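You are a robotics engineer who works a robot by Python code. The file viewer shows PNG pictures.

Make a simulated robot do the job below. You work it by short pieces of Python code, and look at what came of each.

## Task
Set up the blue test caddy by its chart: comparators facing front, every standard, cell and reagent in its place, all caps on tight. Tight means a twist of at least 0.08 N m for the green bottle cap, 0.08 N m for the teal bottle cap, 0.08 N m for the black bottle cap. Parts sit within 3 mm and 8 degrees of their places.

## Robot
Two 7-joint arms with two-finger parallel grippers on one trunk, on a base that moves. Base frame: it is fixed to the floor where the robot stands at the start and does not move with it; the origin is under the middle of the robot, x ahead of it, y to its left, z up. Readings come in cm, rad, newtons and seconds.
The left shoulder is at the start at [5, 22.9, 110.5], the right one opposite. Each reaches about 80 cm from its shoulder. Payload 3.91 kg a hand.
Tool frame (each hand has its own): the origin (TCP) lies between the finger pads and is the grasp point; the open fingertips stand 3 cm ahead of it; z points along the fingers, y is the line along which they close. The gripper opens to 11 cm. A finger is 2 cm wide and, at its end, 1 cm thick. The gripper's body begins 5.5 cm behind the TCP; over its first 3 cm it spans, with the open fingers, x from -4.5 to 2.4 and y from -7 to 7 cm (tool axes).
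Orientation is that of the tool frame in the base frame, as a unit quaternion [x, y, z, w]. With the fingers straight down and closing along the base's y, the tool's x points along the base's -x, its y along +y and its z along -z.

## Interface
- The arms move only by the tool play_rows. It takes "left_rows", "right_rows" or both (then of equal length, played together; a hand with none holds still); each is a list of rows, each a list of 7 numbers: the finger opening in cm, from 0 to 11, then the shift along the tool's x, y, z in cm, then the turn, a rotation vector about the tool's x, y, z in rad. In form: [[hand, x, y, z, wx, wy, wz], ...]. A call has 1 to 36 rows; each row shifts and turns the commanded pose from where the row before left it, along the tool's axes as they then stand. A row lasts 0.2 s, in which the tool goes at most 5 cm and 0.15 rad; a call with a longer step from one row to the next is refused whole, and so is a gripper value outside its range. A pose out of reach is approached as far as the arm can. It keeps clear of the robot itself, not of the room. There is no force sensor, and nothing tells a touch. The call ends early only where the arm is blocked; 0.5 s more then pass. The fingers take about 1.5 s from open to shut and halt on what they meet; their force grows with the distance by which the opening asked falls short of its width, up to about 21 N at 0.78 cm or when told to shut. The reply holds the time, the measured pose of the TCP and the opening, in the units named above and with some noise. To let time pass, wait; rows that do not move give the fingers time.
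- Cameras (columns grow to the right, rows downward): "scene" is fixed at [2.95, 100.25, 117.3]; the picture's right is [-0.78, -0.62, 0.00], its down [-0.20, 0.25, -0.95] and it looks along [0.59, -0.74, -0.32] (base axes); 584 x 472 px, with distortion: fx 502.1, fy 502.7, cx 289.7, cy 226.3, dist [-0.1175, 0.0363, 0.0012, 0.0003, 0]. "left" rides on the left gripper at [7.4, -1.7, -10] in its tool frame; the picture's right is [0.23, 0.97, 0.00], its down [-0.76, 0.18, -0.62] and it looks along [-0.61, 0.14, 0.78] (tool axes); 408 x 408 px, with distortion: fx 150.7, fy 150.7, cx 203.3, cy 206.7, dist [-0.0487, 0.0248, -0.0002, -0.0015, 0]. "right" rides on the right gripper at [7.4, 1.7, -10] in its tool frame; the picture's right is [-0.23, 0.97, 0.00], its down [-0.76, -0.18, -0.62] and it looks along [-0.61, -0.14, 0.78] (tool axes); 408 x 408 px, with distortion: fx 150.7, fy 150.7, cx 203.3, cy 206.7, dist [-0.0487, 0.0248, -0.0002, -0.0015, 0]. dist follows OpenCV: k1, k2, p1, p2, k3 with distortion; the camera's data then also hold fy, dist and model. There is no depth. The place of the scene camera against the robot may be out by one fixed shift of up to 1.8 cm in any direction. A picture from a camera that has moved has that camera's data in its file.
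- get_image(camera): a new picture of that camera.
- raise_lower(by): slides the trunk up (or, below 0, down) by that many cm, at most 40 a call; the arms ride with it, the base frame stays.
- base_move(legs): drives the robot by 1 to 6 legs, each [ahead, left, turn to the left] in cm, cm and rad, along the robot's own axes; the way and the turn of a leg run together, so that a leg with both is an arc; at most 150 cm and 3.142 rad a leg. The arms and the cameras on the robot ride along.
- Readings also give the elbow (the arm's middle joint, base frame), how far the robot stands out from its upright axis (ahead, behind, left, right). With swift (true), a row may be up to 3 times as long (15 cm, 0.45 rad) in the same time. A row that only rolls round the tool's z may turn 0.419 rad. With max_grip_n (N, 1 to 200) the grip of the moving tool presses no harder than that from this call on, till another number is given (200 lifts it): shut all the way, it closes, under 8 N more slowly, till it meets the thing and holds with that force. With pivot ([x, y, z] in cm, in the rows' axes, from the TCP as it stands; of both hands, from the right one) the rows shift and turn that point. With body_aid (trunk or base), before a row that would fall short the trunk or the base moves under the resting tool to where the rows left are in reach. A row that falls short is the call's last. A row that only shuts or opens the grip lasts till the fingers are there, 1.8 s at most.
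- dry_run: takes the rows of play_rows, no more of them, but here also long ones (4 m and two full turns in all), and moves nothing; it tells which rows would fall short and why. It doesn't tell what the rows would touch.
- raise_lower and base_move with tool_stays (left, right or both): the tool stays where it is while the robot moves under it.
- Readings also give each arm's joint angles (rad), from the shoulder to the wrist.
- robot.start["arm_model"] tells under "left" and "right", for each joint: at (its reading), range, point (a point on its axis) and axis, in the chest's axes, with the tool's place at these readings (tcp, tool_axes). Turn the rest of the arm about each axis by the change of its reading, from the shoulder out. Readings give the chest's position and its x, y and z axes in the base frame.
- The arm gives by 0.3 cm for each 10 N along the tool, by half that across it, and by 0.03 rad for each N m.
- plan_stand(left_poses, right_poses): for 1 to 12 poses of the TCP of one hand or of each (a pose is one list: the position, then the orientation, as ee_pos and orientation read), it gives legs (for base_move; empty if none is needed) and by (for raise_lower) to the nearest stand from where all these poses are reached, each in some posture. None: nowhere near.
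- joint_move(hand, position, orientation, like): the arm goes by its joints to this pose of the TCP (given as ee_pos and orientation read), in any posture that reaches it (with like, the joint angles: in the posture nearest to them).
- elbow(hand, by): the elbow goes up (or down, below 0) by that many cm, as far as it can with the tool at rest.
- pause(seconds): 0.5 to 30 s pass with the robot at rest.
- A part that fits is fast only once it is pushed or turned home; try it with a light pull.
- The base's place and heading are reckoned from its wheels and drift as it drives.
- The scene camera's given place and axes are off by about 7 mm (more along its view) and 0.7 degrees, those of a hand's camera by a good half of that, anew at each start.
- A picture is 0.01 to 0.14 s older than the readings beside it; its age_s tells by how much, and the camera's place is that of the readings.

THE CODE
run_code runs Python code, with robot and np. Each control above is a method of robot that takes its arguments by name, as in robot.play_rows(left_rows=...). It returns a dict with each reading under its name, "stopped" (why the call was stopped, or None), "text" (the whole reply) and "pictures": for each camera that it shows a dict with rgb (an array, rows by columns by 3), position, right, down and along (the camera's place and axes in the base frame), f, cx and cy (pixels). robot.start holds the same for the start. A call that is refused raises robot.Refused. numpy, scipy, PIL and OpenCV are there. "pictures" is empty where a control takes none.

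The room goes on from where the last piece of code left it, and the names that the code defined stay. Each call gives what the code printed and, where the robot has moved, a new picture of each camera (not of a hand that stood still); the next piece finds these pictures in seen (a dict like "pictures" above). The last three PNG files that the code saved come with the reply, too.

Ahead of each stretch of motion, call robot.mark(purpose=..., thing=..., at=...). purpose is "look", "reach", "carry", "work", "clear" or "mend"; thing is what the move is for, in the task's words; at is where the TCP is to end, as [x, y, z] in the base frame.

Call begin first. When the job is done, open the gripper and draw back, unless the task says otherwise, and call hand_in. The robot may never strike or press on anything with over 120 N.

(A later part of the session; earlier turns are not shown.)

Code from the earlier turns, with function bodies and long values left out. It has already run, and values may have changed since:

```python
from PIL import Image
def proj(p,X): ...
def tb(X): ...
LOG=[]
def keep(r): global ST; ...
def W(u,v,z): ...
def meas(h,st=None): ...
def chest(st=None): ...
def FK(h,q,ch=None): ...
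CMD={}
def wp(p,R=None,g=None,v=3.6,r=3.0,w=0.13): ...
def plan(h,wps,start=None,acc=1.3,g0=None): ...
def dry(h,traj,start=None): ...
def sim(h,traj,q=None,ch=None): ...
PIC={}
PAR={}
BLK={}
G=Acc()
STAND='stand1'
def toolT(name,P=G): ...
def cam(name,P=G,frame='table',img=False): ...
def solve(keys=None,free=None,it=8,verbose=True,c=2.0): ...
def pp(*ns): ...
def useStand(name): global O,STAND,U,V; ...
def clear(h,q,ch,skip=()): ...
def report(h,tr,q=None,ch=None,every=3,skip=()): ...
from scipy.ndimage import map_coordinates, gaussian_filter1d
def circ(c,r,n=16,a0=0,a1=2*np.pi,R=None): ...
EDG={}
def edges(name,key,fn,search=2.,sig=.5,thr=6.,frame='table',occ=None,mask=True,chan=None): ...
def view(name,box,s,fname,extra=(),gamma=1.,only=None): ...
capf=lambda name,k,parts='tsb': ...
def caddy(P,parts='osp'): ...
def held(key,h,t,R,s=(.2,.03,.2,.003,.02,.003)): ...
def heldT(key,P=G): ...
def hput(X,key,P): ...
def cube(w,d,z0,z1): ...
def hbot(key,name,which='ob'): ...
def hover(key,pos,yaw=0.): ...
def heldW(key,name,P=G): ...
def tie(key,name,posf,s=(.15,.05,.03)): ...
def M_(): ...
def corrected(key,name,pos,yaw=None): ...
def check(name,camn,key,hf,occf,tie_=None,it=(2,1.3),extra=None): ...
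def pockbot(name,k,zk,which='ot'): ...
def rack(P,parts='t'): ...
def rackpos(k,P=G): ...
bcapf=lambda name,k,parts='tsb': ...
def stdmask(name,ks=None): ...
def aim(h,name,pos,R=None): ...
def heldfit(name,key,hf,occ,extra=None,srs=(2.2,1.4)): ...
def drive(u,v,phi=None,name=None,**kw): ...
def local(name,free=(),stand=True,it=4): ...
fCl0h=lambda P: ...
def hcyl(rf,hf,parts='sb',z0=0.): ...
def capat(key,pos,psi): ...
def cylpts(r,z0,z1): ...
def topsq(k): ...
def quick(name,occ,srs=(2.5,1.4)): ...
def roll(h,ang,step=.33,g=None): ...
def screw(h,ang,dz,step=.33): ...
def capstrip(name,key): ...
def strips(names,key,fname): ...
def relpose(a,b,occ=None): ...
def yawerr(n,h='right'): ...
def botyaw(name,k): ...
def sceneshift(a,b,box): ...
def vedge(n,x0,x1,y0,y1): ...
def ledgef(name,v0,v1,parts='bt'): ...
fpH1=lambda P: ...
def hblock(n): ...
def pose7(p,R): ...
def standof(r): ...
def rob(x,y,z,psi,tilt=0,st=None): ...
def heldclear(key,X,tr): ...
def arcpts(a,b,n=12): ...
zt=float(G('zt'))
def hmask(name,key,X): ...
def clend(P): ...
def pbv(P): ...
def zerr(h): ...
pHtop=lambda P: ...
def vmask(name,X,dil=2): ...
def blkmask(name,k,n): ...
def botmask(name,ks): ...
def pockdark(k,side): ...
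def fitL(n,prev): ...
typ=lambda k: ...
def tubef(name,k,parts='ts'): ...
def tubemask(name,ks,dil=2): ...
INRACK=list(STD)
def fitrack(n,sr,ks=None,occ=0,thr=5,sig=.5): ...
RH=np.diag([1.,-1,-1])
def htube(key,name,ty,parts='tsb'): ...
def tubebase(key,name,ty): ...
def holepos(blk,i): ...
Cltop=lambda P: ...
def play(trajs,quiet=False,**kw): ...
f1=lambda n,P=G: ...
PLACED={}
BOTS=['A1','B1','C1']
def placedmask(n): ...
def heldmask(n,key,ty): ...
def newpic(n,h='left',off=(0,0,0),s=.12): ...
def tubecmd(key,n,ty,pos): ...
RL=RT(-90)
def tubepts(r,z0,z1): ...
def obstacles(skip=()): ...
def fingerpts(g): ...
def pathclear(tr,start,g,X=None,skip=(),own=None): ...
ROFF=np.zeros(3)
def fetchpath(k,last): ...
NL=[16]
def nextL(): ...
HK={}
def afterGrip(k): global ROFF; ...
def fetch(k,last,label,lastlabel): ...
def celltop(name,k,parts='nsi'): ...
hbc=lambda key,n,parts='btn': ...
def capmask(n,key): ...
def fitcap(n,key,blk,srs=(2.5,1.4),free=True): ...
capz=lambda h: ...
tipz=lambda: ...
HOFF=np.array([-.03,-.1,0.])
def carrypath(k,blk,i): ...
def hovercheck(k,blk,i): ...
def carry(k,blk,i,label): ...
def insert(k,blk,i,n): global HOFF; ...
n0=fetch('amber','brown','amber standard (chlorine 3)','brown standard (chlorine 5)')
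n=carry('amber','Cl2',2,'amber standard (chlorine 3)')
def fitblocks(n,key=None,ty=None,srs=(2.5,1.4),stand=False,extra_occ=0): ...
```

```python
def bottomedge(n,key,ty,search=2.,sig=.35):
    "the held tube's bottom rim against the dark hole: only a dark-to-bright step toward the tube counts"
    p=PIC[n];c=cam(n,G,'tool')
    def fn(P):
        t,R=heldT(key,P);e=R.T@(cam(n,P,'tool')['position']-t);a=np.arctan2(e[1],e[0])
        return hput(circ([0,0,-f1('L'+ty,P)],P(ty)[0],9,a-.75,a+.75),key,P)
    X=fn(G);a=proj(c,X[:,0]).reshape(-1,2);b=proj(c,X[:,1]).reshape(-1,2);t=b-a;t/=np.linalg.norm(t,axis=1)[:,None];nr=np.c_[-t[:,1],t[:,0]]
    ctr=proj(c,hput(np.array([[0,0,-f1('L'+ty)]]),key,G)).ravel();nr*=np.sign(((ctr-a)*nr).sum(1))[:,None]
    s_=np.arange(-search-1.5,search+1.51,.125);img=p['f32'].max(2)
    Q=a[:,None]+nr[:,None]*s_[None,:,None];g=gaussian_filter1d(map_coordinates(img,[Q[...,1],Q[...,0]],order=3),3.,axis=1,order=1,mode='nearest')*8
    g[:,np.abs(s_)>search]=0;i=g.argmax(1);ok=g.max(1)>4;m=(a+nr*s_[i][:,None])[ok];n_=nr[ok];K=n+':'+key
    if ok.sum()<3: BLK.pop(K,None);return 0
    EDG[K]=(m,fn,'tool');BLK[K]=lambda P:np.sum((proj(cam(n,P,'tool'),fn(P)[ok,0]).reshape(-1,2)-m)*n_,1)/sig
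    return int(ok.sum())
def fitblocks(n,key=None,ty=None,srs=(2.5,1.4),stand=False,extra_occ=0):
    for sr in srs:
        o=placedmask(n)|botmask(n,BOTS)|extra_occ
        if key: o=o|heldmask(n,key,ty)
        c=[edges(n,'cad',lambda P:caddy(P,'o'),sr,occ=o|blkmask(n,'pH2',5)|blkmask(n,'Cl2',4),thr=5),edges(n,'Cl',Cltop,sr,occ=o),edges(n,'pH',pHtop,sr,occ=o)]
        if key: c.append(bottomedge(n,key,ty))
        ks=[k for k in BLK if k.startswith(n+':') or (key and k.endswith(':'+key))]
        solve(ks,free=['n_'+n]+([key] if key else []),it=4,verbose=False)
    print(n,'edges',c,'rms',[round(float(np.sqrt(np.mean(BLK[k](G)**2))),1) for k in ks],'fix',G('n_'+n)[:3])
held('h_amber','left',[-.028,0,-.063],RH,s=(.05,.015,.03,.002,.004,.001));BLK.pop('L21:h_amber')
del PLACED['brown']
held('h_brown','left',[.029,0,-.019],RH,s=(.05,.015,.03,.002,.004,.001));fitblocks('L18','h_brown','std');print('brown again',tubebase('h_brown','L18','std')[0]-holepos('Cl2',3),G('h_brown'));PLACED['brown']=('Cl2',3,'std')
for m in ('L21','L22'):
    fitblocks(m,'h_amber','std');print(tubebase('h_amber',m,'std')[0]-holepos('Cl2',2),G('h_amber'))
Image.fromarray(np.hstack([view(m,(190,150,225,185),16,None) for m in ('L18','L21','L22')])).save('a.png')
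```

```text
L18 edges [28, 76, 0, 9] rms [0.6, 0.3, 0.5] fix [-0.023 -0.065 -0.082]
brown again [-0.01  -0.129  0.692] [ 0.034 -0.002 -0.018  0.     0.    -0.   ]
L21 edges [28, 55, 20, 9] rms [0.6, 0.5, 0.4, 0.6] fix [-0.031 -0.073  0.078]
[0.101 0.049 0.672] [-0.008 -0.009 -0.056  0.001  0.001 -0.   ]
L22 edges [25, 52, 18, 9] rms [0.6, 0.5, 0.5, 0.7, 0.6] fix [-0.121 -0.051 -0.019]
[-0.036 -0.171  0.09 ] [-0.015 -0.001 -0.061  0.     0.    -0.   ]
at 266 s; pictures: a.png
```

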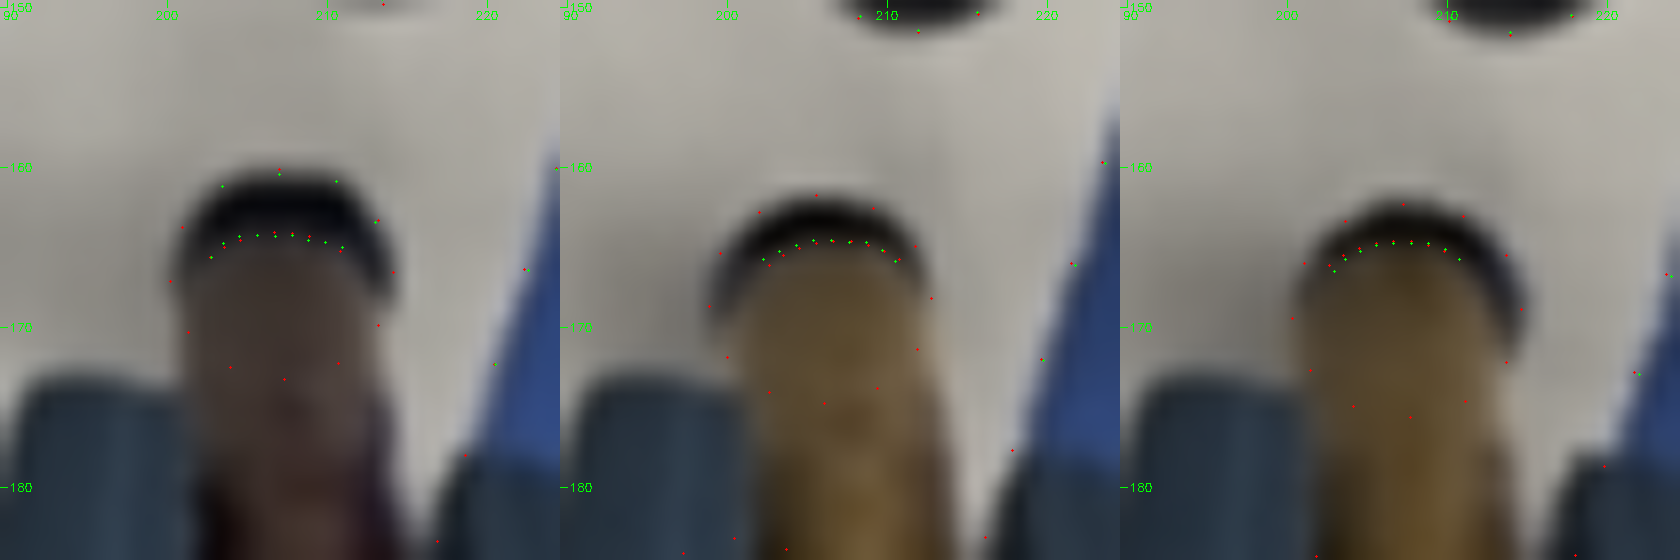

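```python
def seat(k,blk,i,p1,n):
    "p1: commanded pose with the tube's bottom 0.35 above the hole"
    ty=typ(k);key=HK[k];H=holepos(blk,i)
    play({'left':[(p1,RL,0.),(p1-[0,0,.35],RL,0.),(p1-[0,0,.75],RL,0.)]},quiet=True);e=zerr('left');print('entry err',round(e,2))
    ok=e<.27
    if ok:
        p3=p1-[0,0,.35+2.5];play({'left':plan('left',[wp(p3,RL,v=.7)])+[(p3,RL,0.)]*1})
    m=nextL();newpic(m,off=G('n_'+n)[:3]);fitblocks(m,extra_occ=heldmask(m,key,ty));b,Rb=tubebase(key,m,ty)
    print('bottom - hole',b-H,'z err',round(zerr('left'),2))
    view(m,(165,100,255,220),7,'a.png',extra=[(htube(key,m,ty,'t')(G),'tool')])
    ok=ok and b[2]-H[2]<-2.2
    if ok: PLACED[k]=(blk,i,ty)
    return ok
def insert(k,blk,i,n):
    global HOFF
    HOFF=.5*HOFF+.5*(toolT(n)[0]-tb(PIC[n]['cmd']['left'][0]))
    return seat(k,blk,i,tubecmd(HK[k],n,typ(k),holepos(blk,i)+[0,0,.35])[0],n)
pc=CMD['left'][0];p1=pc+[0,0,.9]+M_()@[.02,.16,0]
robot.mark(purpose='mend',thing='amber standard (chlorine 3)',at=[float(x) for x in p1-[0,0,2.8]])
play({'left':[(pc+[0,0,.8],RL,0.)]},quiet=True)
print(seat('amber','Cl2',2,p1,'L22'))
```

```text
entry err 0.1
left t=268.3 tcp [  4.164 -31.446  83.653] yaw/tilt/roll [-90.4   0.1   0.1] gap 1.52 | err [ 0.057 -0.2    0.202] [-2. -2. -6.] | elbow [  9.  -2. 104.] q [1.374, -0.054, -1.66, 1.73, 1.363, -1.525, 0.216] chest z 110.67
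L23 edges [21, 49, 14] rms [0.6, 0.3, 0.6] fix [-0.079  0.018 -0.008]
bottom - hole [-0.055 -0.029 -2.326] z err 0.2
True
at 268 s; pictures: scene, left, a.png
```

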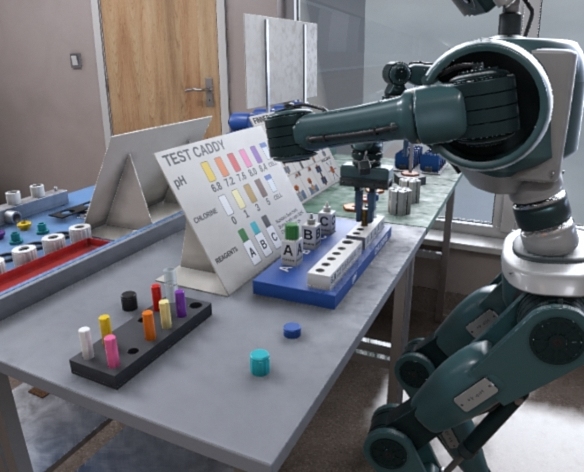

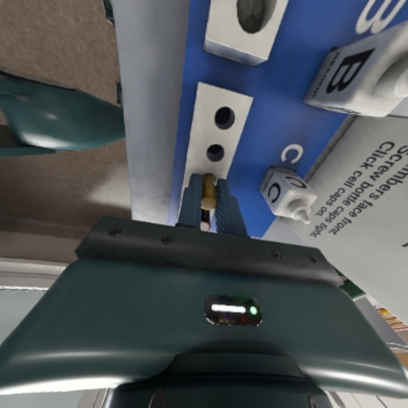

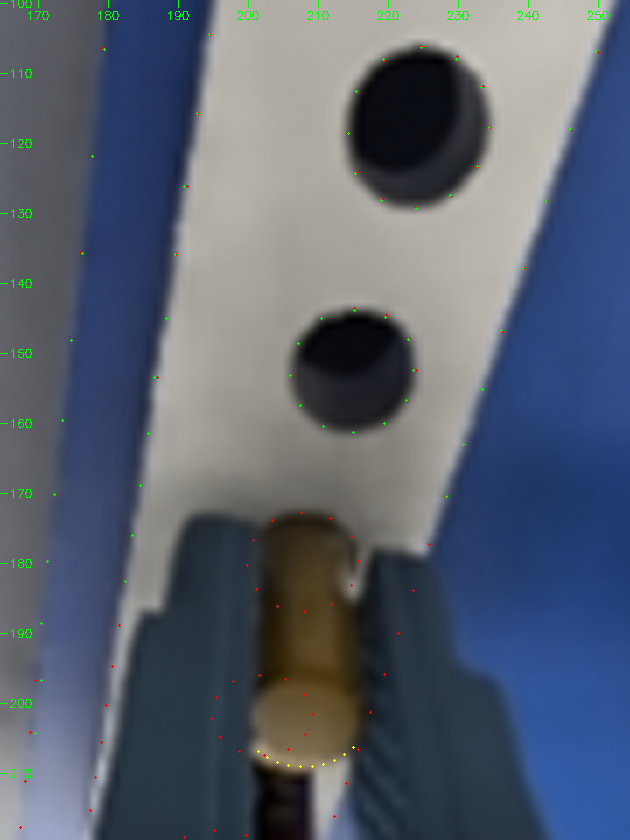

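```python
def afterGrip(k):
    global ROFF
    n=nextL();newpic(n,off=(-.2,.15,-.1));ty=typ(k)
    for sr in (3,1.5):
        c=fitrack(n,sr,ks=INRACK) if len(INRACK)>1 else (0,edges(n,'rack',rack,sr,occ=tubemask(n,INRACK),thr=4));BLK.pop(n+':t_'+k,None)
        edges(n,'black',capf(n,'black0'),sr,occ=tubemask(n,INRACK));edges(n,'blue',bcapf(n,'blue10'),sr);edges(n,'teal',capf(n,'teal0'),sr)
        solve([j for j in BLK if j.startswith(n+':')],free=['n_'+n],it=4,verbose=False)
    tt,Rt=toolT(n);t=Rt.T@(np.r_[G('p_'+k),zt+G(ty)[1]]-tt);key='h_'+k;HK[k]=key
    held(key,'left',[t[0],0,t[2]],RH,s=(.06,.015,.03,.002,.004,.001))
    if ty=='cell':
        for sr in (2,1.3):
            edges(n,key,htube(key,n,ty,'tn'),sr,frame='tool',mask=False,thr=4);solve([n+':'+key],free=[key],it=3,verbose=False)
    ROFF=.5*ROFF+.5*(tt-tb(CMD['left'][0]));print(n,c,'fix',G('n_'+n)[:3],'ROFF',ROFF,'expected top',t,'held',G(key));INRACK.remove(k)
    return n
def hovercheck(k,blk,i):
    n=nextL();ty=typ(k);key=HK[k];H=holepos(blk,i)
    newpic(n,off=(-.03,-.05,0));fitblocks(n,key,ty);b,Rb=tubebase(key,n,ty);print('bottom - hole',b-H,'held',G(key))
    view(n,(185,135,230,215),10,'b.png');return n
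LAB={'brown':'brown standard (chlorine 5)','amber':'amber standard (chlorine 3)','pale':'pale standard (chlorine 1)','white':'white standard (chlorine 0)','cellR':'cell','purple':'purple standard (pH 8.4)','pink':'pink standard (pH 8.0)','red':'red standard (pH 7.6)','orange':'orange standard (pH 7.2)','yellow':'yellow standard (pH 6.8)'}
DST={'pale':('Cl2',1),'white':('Cl2',0),'cellR':('pH2',5),'purple':('pH2',4),'pink':('pH2',3),'red':('pH2',2),'orange':('pH2',1),'yellow':('pH2',0)}
def bring(k,last):
    n0=fetch(k,last,LAB[k],LAB[last]);g=ST['left_finger_gap'];assert abs(g-(2.16 if typ(k)=='cell' else 1.51))<.12,g
    return carry(k,*DST[k],LAB[k])
n=bring('pale','amber')
```

```text
clear (0.81, 'hand', 'pale', 17) ik 0.0
left t=274.8 tcp [21.524 19.948 80.987] yaw/tilt/roll [-89.8   0.2   0. ] gap 1.53 | err [ 0.135 -0.134  0.093] [-3. -1.  3.] | elbow [ -6.  29. 107.] q [1.342, 1.108, -1.593, 1.473, 1.492, -1.333, -1.197] chest z 110.7
L24 (56, 28) fix [-0.21   0.142 -0.023] ROFF [-0.071  0.004 -0.006] expected top [-0.009  0.007  0.152] held [-0.009  0.     0.152  0.     0.     0.   ]
clear (0.87, 'held', 'purple', 4) lift 4.6 ik 0.0 rows 19
left t=279.1 tcp [  4.248 -28.373  86.953] yaw/tilt/roll [-89.9   0.2  -0. ] gap 1.53 | err [ 0.117 -0.11   0.144] [-3. -1.  1.] | elbow [  9.   1. 106.] q [1.436, 0.044, -1.606, 1.854, 1.429, -1.566, 0.239] chest z 110.53
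L25 edges [25, 37, 34, 9] rms [0.6, 0.5, 0.7, 0.3] fix [-0.085 -0.043 -0.037]
bottom - hole [0.018 0.005 0.728] held [ 0.02  -0.005  0.158  0.001  0.001 -0.   ]
at 279 s; pictures: scene, left, b.png
```

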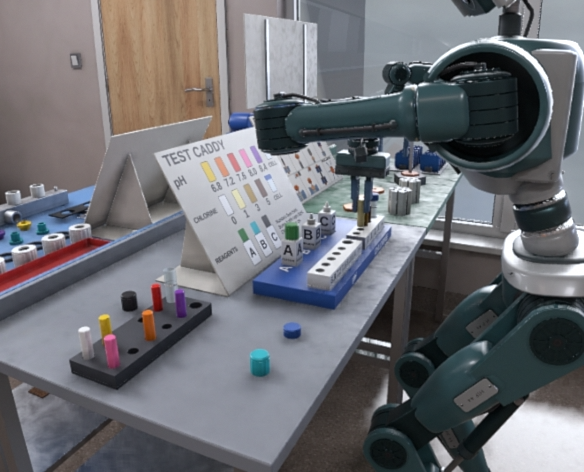

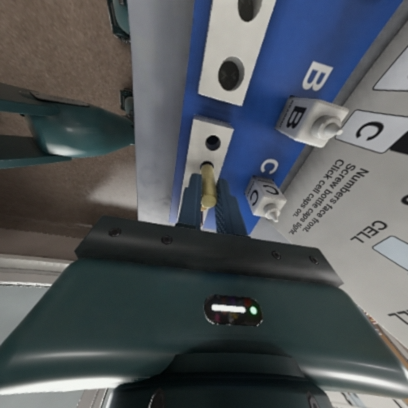

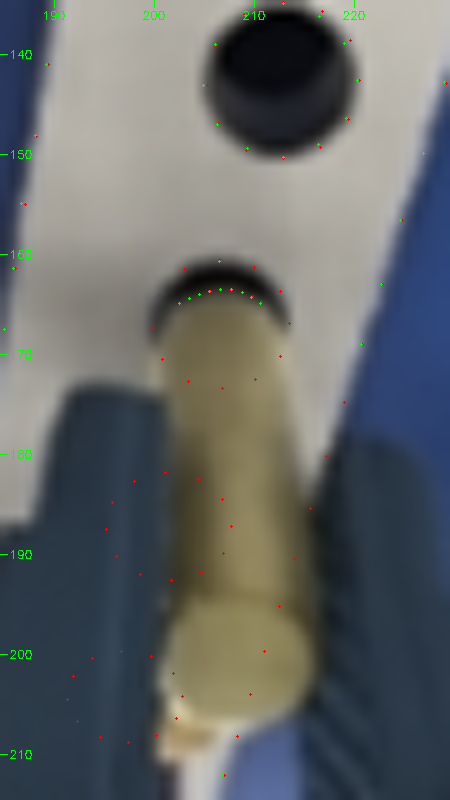

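```python
ok=insert('pale',*DST['pale'],n);print(ok)
if ok: n=bring('white','pale')
```

```text
entry err 0.07
left t=281.1 tcp [  4.318 -28.375  83.9  ] yaw/tilt/roll [-89.8   0.1   0.1] gap 1.53 | err [ 0.205 -0.107  0.319] [-2. -2.  4.] | elbow [  9.   1. 105.] q [1.407, 0.042, -1.672, 1.833, 1.382, -1.508, 0.234] chest z 110.37
L26 edges [21, 30, 27] rms [0.5, 0.4, 0.5] fix [-0.12  -0.034 -0.067]
bottom - hole [ 0.061  0.018 -2.356] z err 0.32
True
clear (0.81, 'hand', 'white', 19) ik 0.0
left t=287.8 tcp [26.613 31.908 80.9  ] yaw/tilt/roll [-90.    0.1   0.1] gap 1.53 | err [ 0.152 -0.178  0.081] [-1. -2. -0.] | elbow [ -2.  26. 106.] q [1.372, 0.946, -1.6, 0.812, 1.62, -1.351, -1.712] chest z 110.33
L27 (22, 19) fix [-0.352  0.168 -0.146] ROFF [-0.135 -0.003 -0.035] expected top [ 0.013  0.128 -0.058] held [ 0.013  0.    -0.058  0.     0.     0.   ]
clear (1.22, 'held', 'orange', 6) lift 7.5 ik 0.0 rows 22
left t=292.7 tcp [  4.089 -25.421  86.824] yaw/tilt/roll [-90.1   0.1   0.1] gap 1.53 | err [-0.022 -0.15   0.267] [-1. -2. -1.] | elbow [ 10.   4. 107.] q [1.461, 0.138, -1.63, 1.95, 1.44, -1.541, 0.241] chest z 110.53
L28 edges [25, 18, 52, 9] rms [0.5, 0.5, 0.4, 0.2] fix [-0.05   0.002 -0.134]
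bottom - hole [-0.079 -0.016  0.718] held [ 0.008 -0.001 -0.058  0.    -0.     0.   ]
at 293 s; pictures: scene, left, a.png, b.png
```

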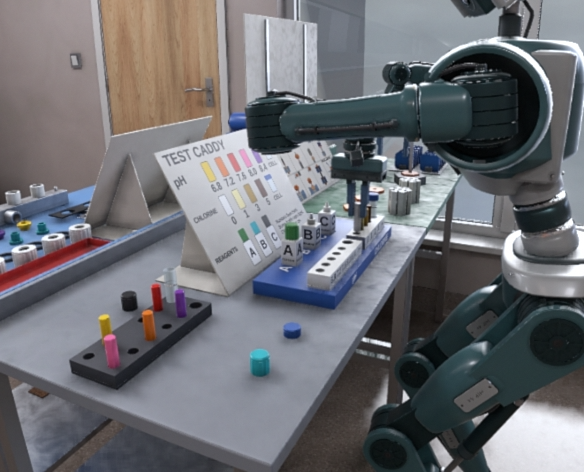

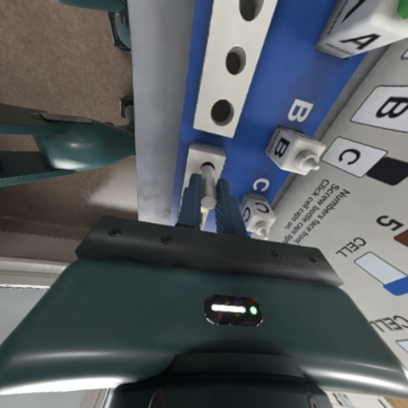

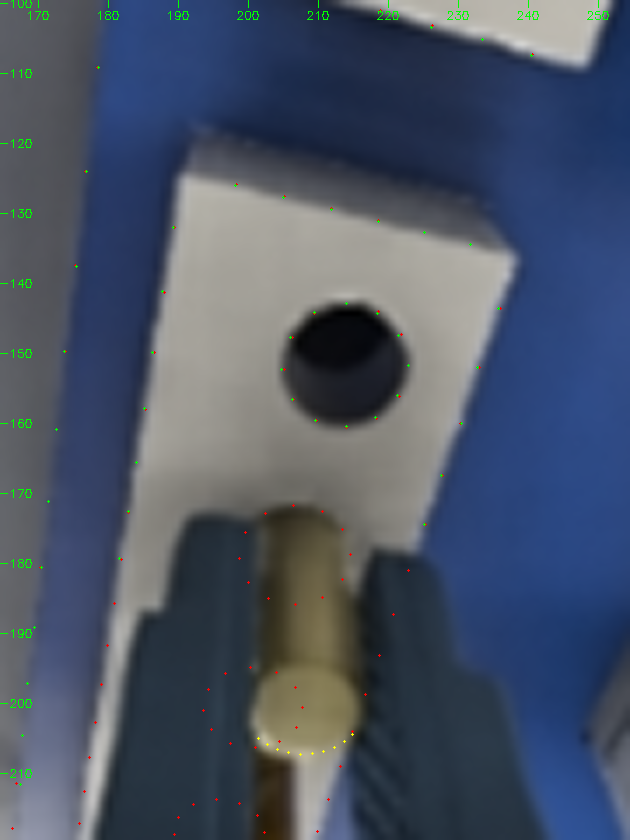

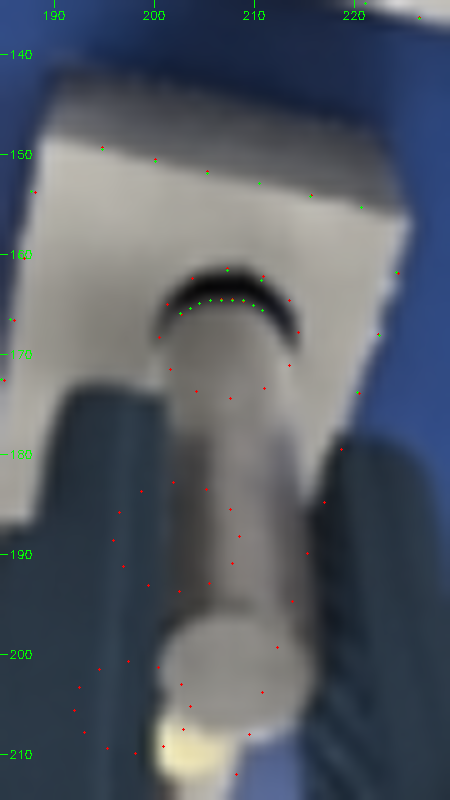

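```python
def seat(k,blk,i,p1,n):
    "p1: commanded pose with the tube's bottom 0.35 above the hole"
    ty=typ(k);key=HK[k];H=holepos(blk,i);e0=zerr('left')
    play({'left':[(p1,RL,0.),(p1-[0,0,.35],RL,0.),(p1-[0,0,.78],RL,0.)]},quiet=True);e=zerr('left');print('entry err',round(e,2),'before',round(e0,2))
    ok=e<max(.27,e0+.15)
    if ok:
        p3=p1-[0,0,.35+2.48];play({'left':plan('left',[wp(p3,RL,v=.7)])+[(p3,RL,0.)]*1})
    m=nextL();newpic(m,off=G('n_'+n)[:3]);fitblocks(m,extra_occ=heldmask(m,key,ty));b,Rb=tubebase(key,m,ty)
    print('bottom - hole',b-H,'z err',round(zerr('left'),2))
    view(m,(175,135,245,220),8,'a.png',extra=[(htube(key,m,ty,'t')(G),'tool')])
    ok=ok and b[2]-H[2]<-2.2
    if ok: PLACED[k]=(blk,i,ty)
    return ok
ok=insert('white',*DST['white'],n);print(ok)
if ok: n=bring('cellR','white')
```

```text
entry err 0.72 before 0.27
L29 edges [25, 15, 51] rms [0.5, 0.5, 0.4] fix [-0.074  0.041 -0.147]
bottom - hole [ 0.065 -0.035  0.014] z err 0.72
False
at 294 s; pictures: scene, left, a.png
```

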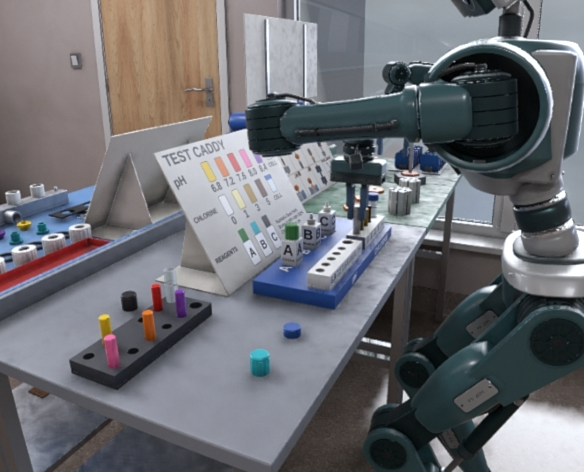

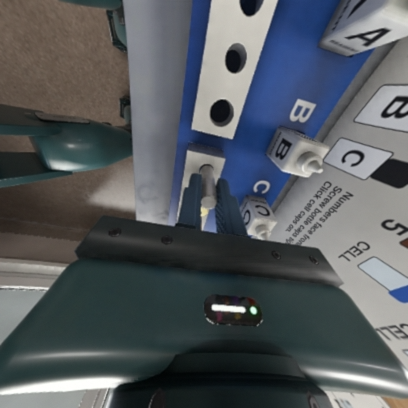

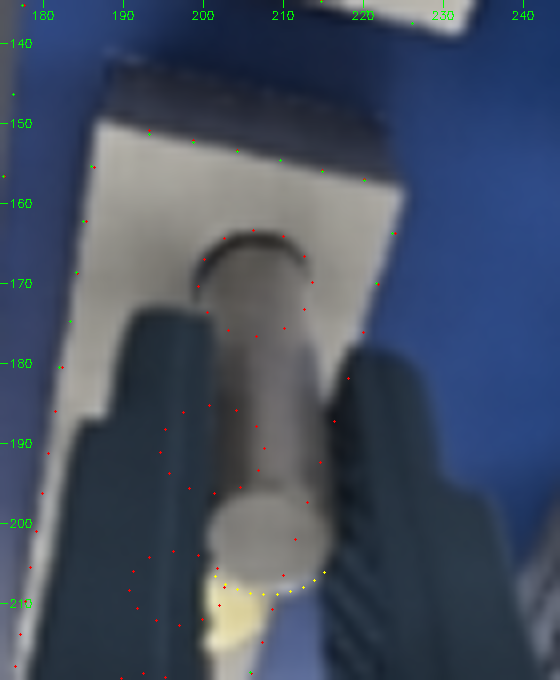

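```python
pc=CMD['left'][0];p1=pc+[0,0,.65]+M_()@[-.07,.05,0]
robot.mark(purpose='mend',thing=LAB['white'],at=[float(x) for x in p1-[0,0,2.7]])
play({'left':[(pc+[0,0,.55],RL,0.),(p1,RL,0.),(p1-[0,0,.3],RL,0.),(p1-[0,0,.65],RL,0.)]},quiet=True);e=zerr('left');print(e)
if e<.42:
    p3=p1-[0,0,2.7];play({'left':plan('left',[wp(p3,RL,v=.7)])+[(p3,RL,0.)]})
m=nextL();newpic(m,off=G('n_L29')[:3]);fitblocks(m,extra_occ=heldmask(m,'h_white','std'));print(tubebase('h_white',m,'std')[0]-holepos('Cl2',0))
view(m,(175,135,245,220),8,'a.png',extra=[(htube('h_white',m,'std','t')(G),'tool')])
for s in LOG[-22:]:
    print(s['clock'],tb(meas('left',s)[0]),tb(FK('left',s['left_joint angles'],chest(s))[0]),s['chest position'])
```

```text
0.10394330518612094
left t=295.7 tcp [  4.156 -25.315  83.812] yaw/tilt/roll [-89.9   0.1   0.1] gap 1.53 | err [ 0.036 -0.109  0.452] [-2. -2.  2.] | elbow [  9.   4. 105.] q [1.408, 0.14, -1.682, 1.929, 1.37, -1.501, 0.232] chest z 110.51
L30 edges [23, 8, 45] rms [0.7, 0.8, 0.4] fix [-0.066 -0.039 -0.109]
[-0.025  0.047 -2.27 ]
246.3 [21.437 27.891 80.95 ] [21.482 27.935 80.957] [26.52, 7.2, 110.59]
251.4 [  4.193 -34.5    86.81 ] [  4.127 -34.57   86.763] [26.42, 7.13, 110.59]
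252.4 [  4.298 -34.457  85.51 ] [  4.132 -34.42   85.575] [26.42, 7.13, 110.59]
253.4 [  4.252 -34.475  83.66 ] [  4.159 -34.443  83.708] [26.4, 7.13, 110.6]
254.1 [  4.261 -34.477  83.65 ] [  4.172 -34.445  83.689] [26.42, 7.13, 110.59]
260.1 [26.417 19.846 80.87 ] [26.492 19.929 80.86 ] [26.58, 7.18, 110.69]
264.8 [  4.236 -31.296  86.57 ] [  4.326 -31.29   86.567] [26.55, 7.2, 110.51]
265.6 [  4.248 -31.517  86.01 ] [  4.171 -31.515  86.148] [26.4, 7.17, 110.67]
266.3 [  4.148 -31.542  86.19 ] [  4.228 -31.569  86.345] [26.58, 7.16, 110.64]
267.2 [  4.165 -31.443  85.71 ] [  4.231 -31.372  85.594] [26.59, 7.16, 110.66]
268.3 [  4.188 -31.47   83.58 ] [  4.14  -31.422  83.725] [26.56, 7.16, 110.67]
269.0 [  4.186 -31.479  83.56 ] [  4.227 -31.405  83.755] [26.58, 7.16, 110.66]
274.8 [21.486 19.91  81.01 ] [21.561 19.986 80.964] [26.5, 7.22, 110.7]
279.1 [  4.292 -28.386  86.94 ] [  4.204 -28.36   86.966] [26.53, 7.2, 110.53]
280.0 [  4.253 -28.49   85.74 ] [  4.218 -28.327  85.764] [26.54, 7.21, 110.53]
281.1 [  4.32  -28.436  83.86 ] [  4.316 -28.314  83.941] [26.52, 7.25, 110.37]
281.8 [  4.167 -28.352  83.77 ] [  4.335 -28.316  83.849] [26.55, 7.25, 110.35]
287.8 [26.564 31.808 80.82 ] [26.663 32.007 80.979] [26.56, 7.25, 110.33]
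292.7 [  4.094 -25.458  86.73 ] [  4.085 -25.385  86.918] [26.51, 7.18, 110.53]
293.5 [  4.208 -25.459  86.21 ] [  4.281 -25.502  86.058] [26.5, 7.07, 110.47]
294.6 [  4.171 -25.293  85.48 ] [  4.189 -25.208  85.547] [26.51, 7.24, 110.49]
295.7 [  4.137 -25.377  83.74 ] [  4.175 -25.253  83.883] [26.46, 7.24, 110.51]
at 296 s; pictures: scene, left, a.png
```

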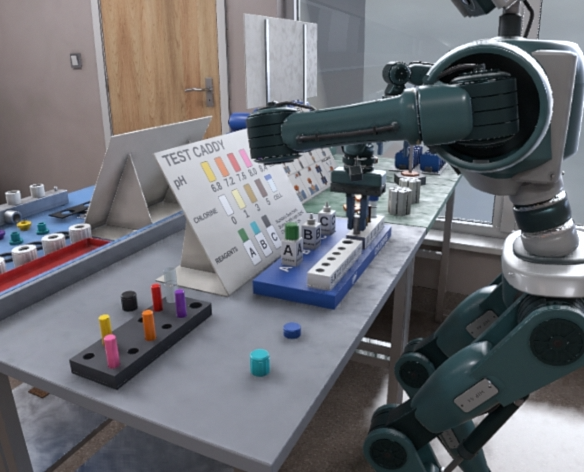

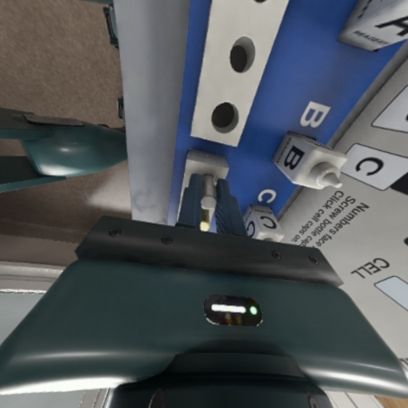

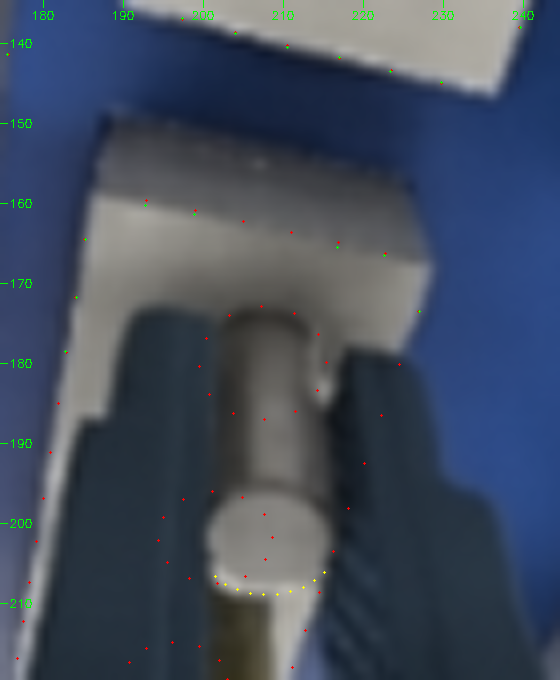

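```python
PLACED['white']=('Cl2',0,'std');HOFF=np.array([-.02,-.1,.05])
def armclear(h,tr):
    o=sim(h,tr);return min(clear(h,q,chest()) for q,e in o),round(max(e for q,e in o),3)
def fetch(k,last,label,lastlabel):
    rel,tr,pg,go=fetchpath(k,last);cl=pathclear(tr,rel[0][0],go,skip=[last]);ac,e=armclear('left',tr);print('clear',cl,ac,'ik',e)
    assert cl[0]>.6 and e<.02 and ac[0]>1.5
    robot.mark(purpose='clear',thing=lastlabel,at=[float(x) for x in rel[0][0]])
    play({'left':rel},quiet=True)
    robot.mark(purpose='reach',thing=label,at=[float(x) for x in pg])
    play({'left':tr+[(pg,RL,0.),(pg,RL,0.)]})
    return afterGrip(k)
def carrypath(k,blk,i):
    ty=typ(k);key=HK[k];t,_=heldT(key);L=f1('L'+ty);H=holepos(blk,i);p0=CMD['left'][0];t0=tb(p0)
    ph=W(*(H+[0,-t[0],.55+L+t[2]]-HOFF));th=tb(ph);X=hput(tubepts(G(ty)[0],-L,0),key,G)
    for lift in (4.8,6.,7.5,9.,10.5):
        zt_=max(th[2]+1.8,t0[2]+lift*.9)
        w=[wp(p0+[0,0,lift],RL,0.,v=2.,r=2.)]
        if H[1]<-5: w.append(wp(W(6,min(0,H[1]+12) if H[1]<-12 else H[1]+9,zt_),RL,v=4.4,r=6))
        w+=[wp(W(th[0],th[1],th[2]+1.8),RL,v=4.4,r=1.5),wp(ph,RL,v=1.2)]
        tr=plan('left',w);cl=pathclear(tr,p0,2*G(ty)[0],X,skip=[k])
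        if cl[0]>.85: break
    return tr,ph,cl,lift
def carry(k,blk,i,label):
    tr,ph,cl,lift=carrypath(k,blk,i);ac,e=armclear('left',tr);print('clear',cl,ac,'lift',lift,'ik',e,'rows',len(tr));assert cl[0]>.6 and e<.02 and ac[0]>1.5
    robot.mark(purpose='carry',thing=label,at=[float(x) for x in ph-[0,0,3.]])
    play({'left':tr+[tr[-1]]*3},max_grip_n=12);return hovercheck(k,blk,i)
n0=fetch('cellR','white','cell',LAB['white']);view(n0,(150,120,270,240),6,'a.png',extra=[(htube('h_cellR',n0,'cell','tn')(G),'tool')])
assert abs(ST['left_finger_gap']-2.16)<.12
n=carry('cellR','pH2',5,'cell')
```

```text
clear (0.76, 'hand', 'cellR', 14) (2.5, 'grip/chart') ik 0.0
left t=301.7 tcp [26.439 12.015 81.451] yaw/tilt/roll [-90.   0.   0.] gap 2.16 | err [ 0.079 -0.07  -0.027] [-0. -1. -1.] | elbow [ -0.  24. 107.] q [1.401, 0.867, -1.641, 1.356, 1.504, -1.353, -1.075] chest z 110.79
L31 (44, 26) fix [-0.151  0.159 -0.015] ROFF [-0.104  0.043 -0.039] expected top [-0.092 -0.061 -0.807] held [-0.154  0.001 -0.816  0.     0.001 -0.   ]
clear (2.15, 'held', 'blocks', 10) (1.5, 'grip/chart') lift 4.8 ik 0.0 rows 16
Traceback (most recent call last):
  File "code147", line 30, in <module>
    n=carry('cellR','pH2',5,'cell')
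  File "code147", line 25, in carry
    tr,ph,cl,lift=carrypath(k,blk,i);ac,e=armclear('left',tr);print('clear',cl,ac,'lift',lift,'ik',e,'rows',len(tr));assert cl[0]>.6 and e<.02 and ac[0]>1.5
                                                                                                                            ^^^^^^^^^^^^^^^^^^^^^^^^^^^^^^^^
AssertionError
at 302 s; pictures: scene, left, a.png
```

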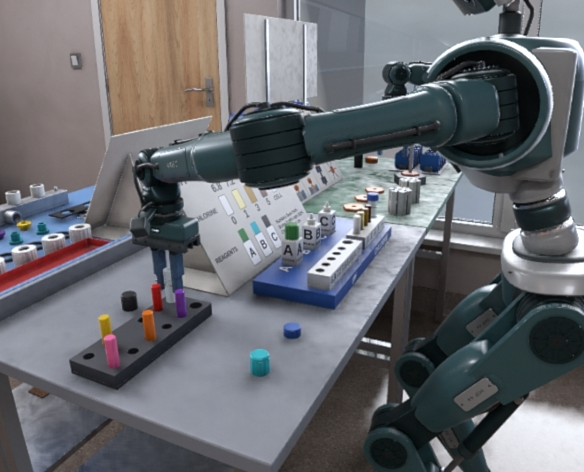

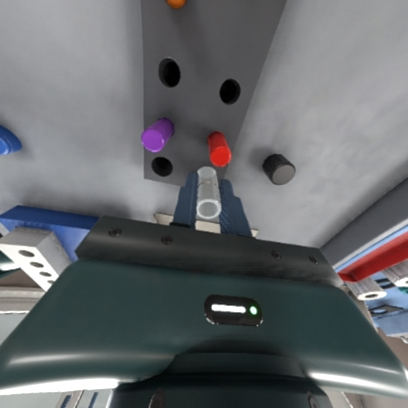

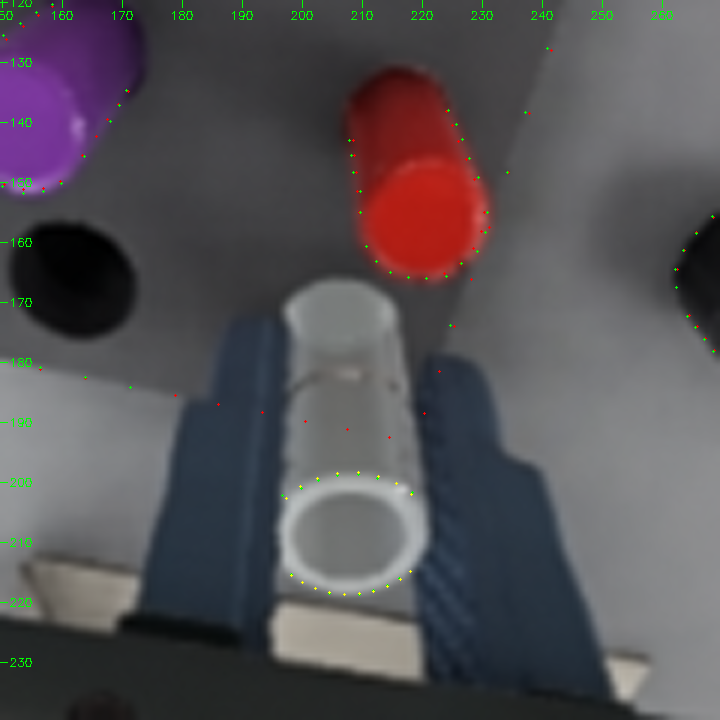

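```python
def carrypath(k,blk,i):
    ty=typ(k);key=HK[k];t,_=heldT(key);L=f1('L'+ty);H=holepos(blk,i);p0=CMD['left'][0];t0=tb(p0)
    ph=W(*(H+[0,-t[0],.55+L+t[2]]-HOFF));th=tb(ph);X=hput(tubepts(G(ty)[0],-L,0),key,G)
    for lift in (4.8,6.,7.5,9.,10.5):
        zt_=max(th[2]+1.8,t0[2]+lift*.9)
        w=[wp(p0+[0,0,lift],RL,0.,v=2.,r=2.)]
        if t0[0]>24 and t0[1]<18: w.append(wp(W(8,6,zt_),RL,v=4.4,r=9))
        elif H[1]<-5: w.append(wp(W(6,min(0,H[1]+12) if H[1]<-12 else H[1]+9,zt_),RL,v=4.4,r=6))
        w+=[wp(W(th[0],th[1],th[2]+1.8),RL,v=4.4,r=1.5),wp(ph,RL,v=1.2)]
        tr=plan('left',w);cl=pathclear(tr,p0,2*G(ty)[0],X,skip=[k])
        if cl[0]>.85: break
    return tr,ph,cl,lift
n=carry('cellR','pH2',5,'cell')
```

```text
clear (2.29, 'held', 'blocks', 9) (3.7, 'grip/chart') lift 4.8 ik 0.0 rows 16
left t=305.6 tcp [  4.18  -19.264  87.236] yaw/tilt/roll [-90.1   0.1   0.1] gap 2.16 | err [ 0.032 -0.171  0.144] [-1. -3. -1.] | elbow [  8.  11. 108.] q [1.489, 0.347, -1.642, 2.119, 1.45, -1.525, 0.202] chest z 110.4
L32 edges [27, 0, 73, 9] rms [0.6, 1.0, 0.4, 0.3] fix [-0.1    0.08  -0.024]
bottom - hole [-0.029  0.019  0.625] held [-0.148 -0.003 -0.82   0.001  0.002 -0.   ]
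at 306 s; pictures: scene, left, b.png
```

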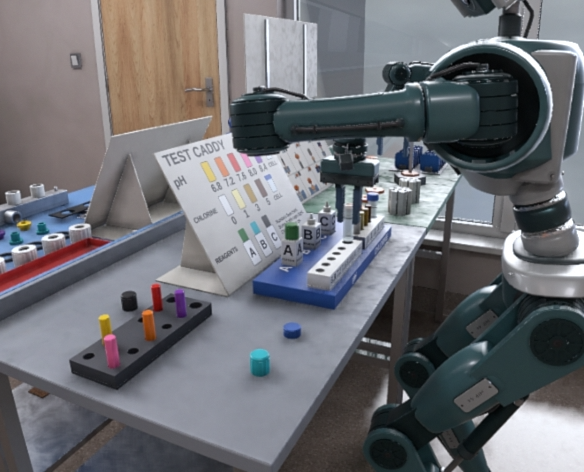

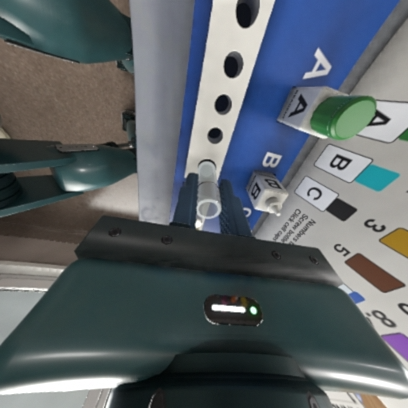

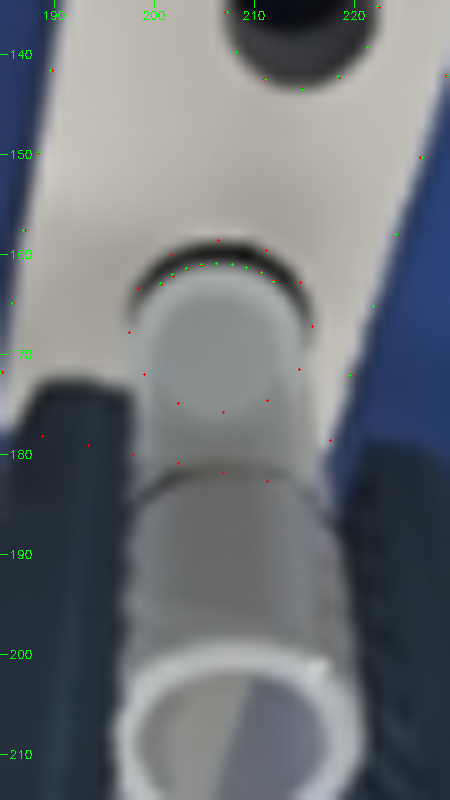

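```python
def insert(k,blk,i,n):
    global HOFF
    HOFF=.5*HOFF+.5*(toolT(n)[0]-tb(PIC[n]['cmd']['left'][0]))
    return seat(k,blk,i,tubecmd(HK[k],n,typ(k),holepos(blk,i)+[-.03,.01,.35])[0],n)
ok=insert('cellR','pH2',5,n);print(ok,heldW('h_cellR','L%d'%NL[0])[0],holepos('pH2',5))
```

```text
entry err 0.17 before 0.14
left t=307.6 tcp [  4.186 -19.236  84.365] yaw/tilt/roll [-90.1  -0.1   0.1] gap 2.16 | err [ 0.038 -0.134  0.377] [ 1. -1. -1.] | elbow [  8.  10. 107.] q [1.445, 0.34, -1.709, 2.096, 1.377, -1.477, 0.197] chest z 110.63
L33 edges [20, 1, 65] rms [0.9, 0.3, 0.5] fix [-0.119  0.026 -0.061]
bottom - hole [-0.052  0.012 -2.284] z err 0.38
True [  4.063 -19.359  85.124] [  4.128 -19.347  79.731]
at 308 s; pictures: scene, left, a.png
```

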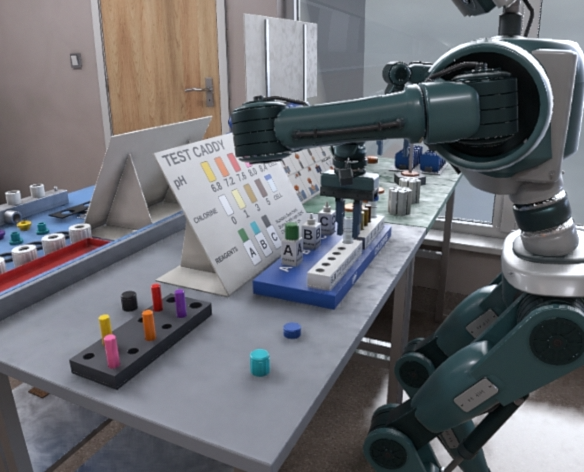

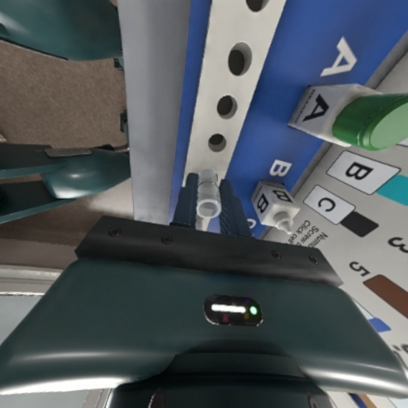

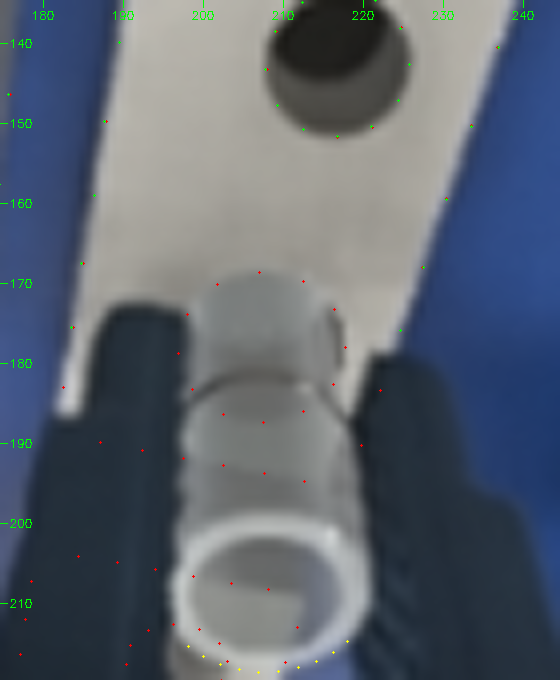

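```python
c=G('blue10');p0,R0=CMD['left'];pr=p0+[0,0,.2];pg=W(c[0]+.03,c[1]+.05,zt+3.2)
tr=plan('left',[wp(pr+M_()@[0,1.2,2.5],RL,3.7,v=2.6,r=2.),wp(W(4,3,85.5),RL,4.6,v=4.4,r=5),wp(pg+[0,0,4],RL,v=3,r=2),wp(pg,RL,v=1.5)],start=(pr,R0),g0=3.7)
report('left',tr,every=2);print(pathclear(tr,pr,4.6,skip=['cellR']));print(dry('left',[(pr,R0,3.7)]+tr))
```

```text
1 [  4.1 -17.9  86.2] [ 1.477  0.39  -1.679  2.142  1.421 -1.497  0.188] 0.0 (16.7, 'grip/chart') [  8.  12. 108.]
  3 [  4.1 -11.   86.3] [ 1.491  0.644 -1.698  2.281  1.408 -1.481  0.075] 0.0 (16.8, 'grip/chart') [  4.  19. 108.]
  5 [ 4.  -2.6 85.8] [ 1.498  0.976 -1.736  2.375  1.38  -1.446 -0.16 ] 0.0 (16.6, 'grip/chart') [ -3.  26. 109.]
  7 [ 3.9  4.2 84.6] [ 1.486  1.233 -1.775  2.378  1.344 -1.397 -0.406] 0.0 (16.1, 'grip/chart') [-10.  30. 109.]
  9 [ 3.7  9.1 82. ] [ 1.44   1.386 -1.823  2.326  1.286 -1.315 -0.595] 0.0 (15.1, 'grip/chart') [-14.  32. 109.]
  11 [ 3.6 10.5 79.3] [ 1.387  1.397 -1.865  2.276  1.225 -1.238 -0.632] 0.0 (14.0, 'grip/chart') [-15.  32. 109.]
  13 [ 3.6 10.5 77.3] [ 1.348  1.369 -1.893  2.242  1.179 -1.187 -0.617] 0.0 (13.1, 'grip/chart') [-14.  32. 108.]
  min clearance (13.1, 'grip/chart') max err 0.0
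(1.61, 'hand', 'blocks', 0)
every row is in reach
at 308 s; pictures: scene
```

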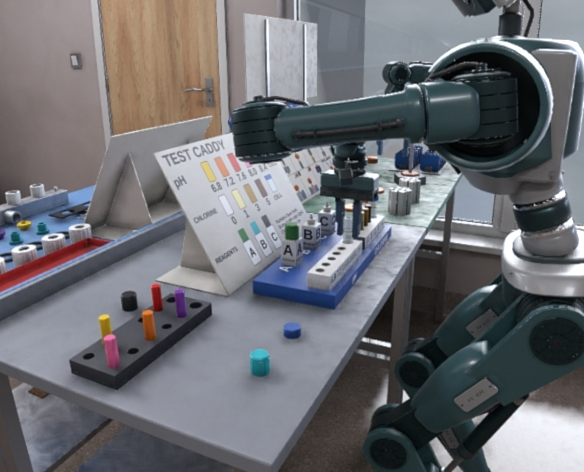

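```python
robot.mark(purpose='clear',thing='cell',at=[float(x) for x in pr]);play({'left':[(pr,R0,0.),(pr,R0,3.7)]},quiet=True)
robot.mark(purpose='reach',thing='blue cell cap',at=[float(x) for x in pg]);play({'left':tr+[(pg,RL,0.),(pg,RL,0.)]},max_grip_n=200)
n=nextL();newpic(n,off=(-.1,.1,-.05))
for sr in (3,1.5):
    print(fitrack(n,sr,ks=INRACK),edges(n,'teal',capf(n,'teal0'),sr),edges(n,'cad',lambda P:caddy(P,'o'),sr,occ=blkmask(n,'pH2',5),thr=5))
    solve([j for j in BLK if j.startswith(n+':')],free=['n_'+n],it=4,verbose=False)
tt,Rt=toolT(n);t=Rt.T@(np.r_[G('blue10'),zt]-tt);print(tt,t,G('n_'+n))
held('hb1','left',[t[0],0,t[2]],RH,s=(.1,.02,.05,.005,.01,.003))
for sr in (2,1.3):
    print(edges(n,'hb1',hbc('hb1',n,'bt'),sr,frame='tool',mask=False,thr=4));solve([n+':hb1'],free=['hb1'],it=3,verbose=False)
pp('hb1');view(n,(160,130,260,230),8,'a.png')
```

```text
left t=312.3 tcp [ 3.697 10.418 77.424] yaw/tilt/roll [-90.   0.   0.] gap 2.81 | err [ 0.12  -0.059  0.143] [-0. -1. -1.] | elbow [-14.  32. 108.] q [1.302, 1.37, -1.838, 2.243, 1.178, -1.199, -0.62] chest z 110.67
(0, 13) 15 0
(0, 13) 16 0
[ 3.503 10.382 77.334] [0.047 0.042 3.253] [-0.193 -0.036 -0.09  -0.    -0.     0.001]
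20
20
hb1          [ 0.076 -0.005  3.306 -0.     0.     0.   ] +- [0.029 0.016 0.042 0.005 0.01  0.003]
at 312 s; pictures: scene, left, a.png
```

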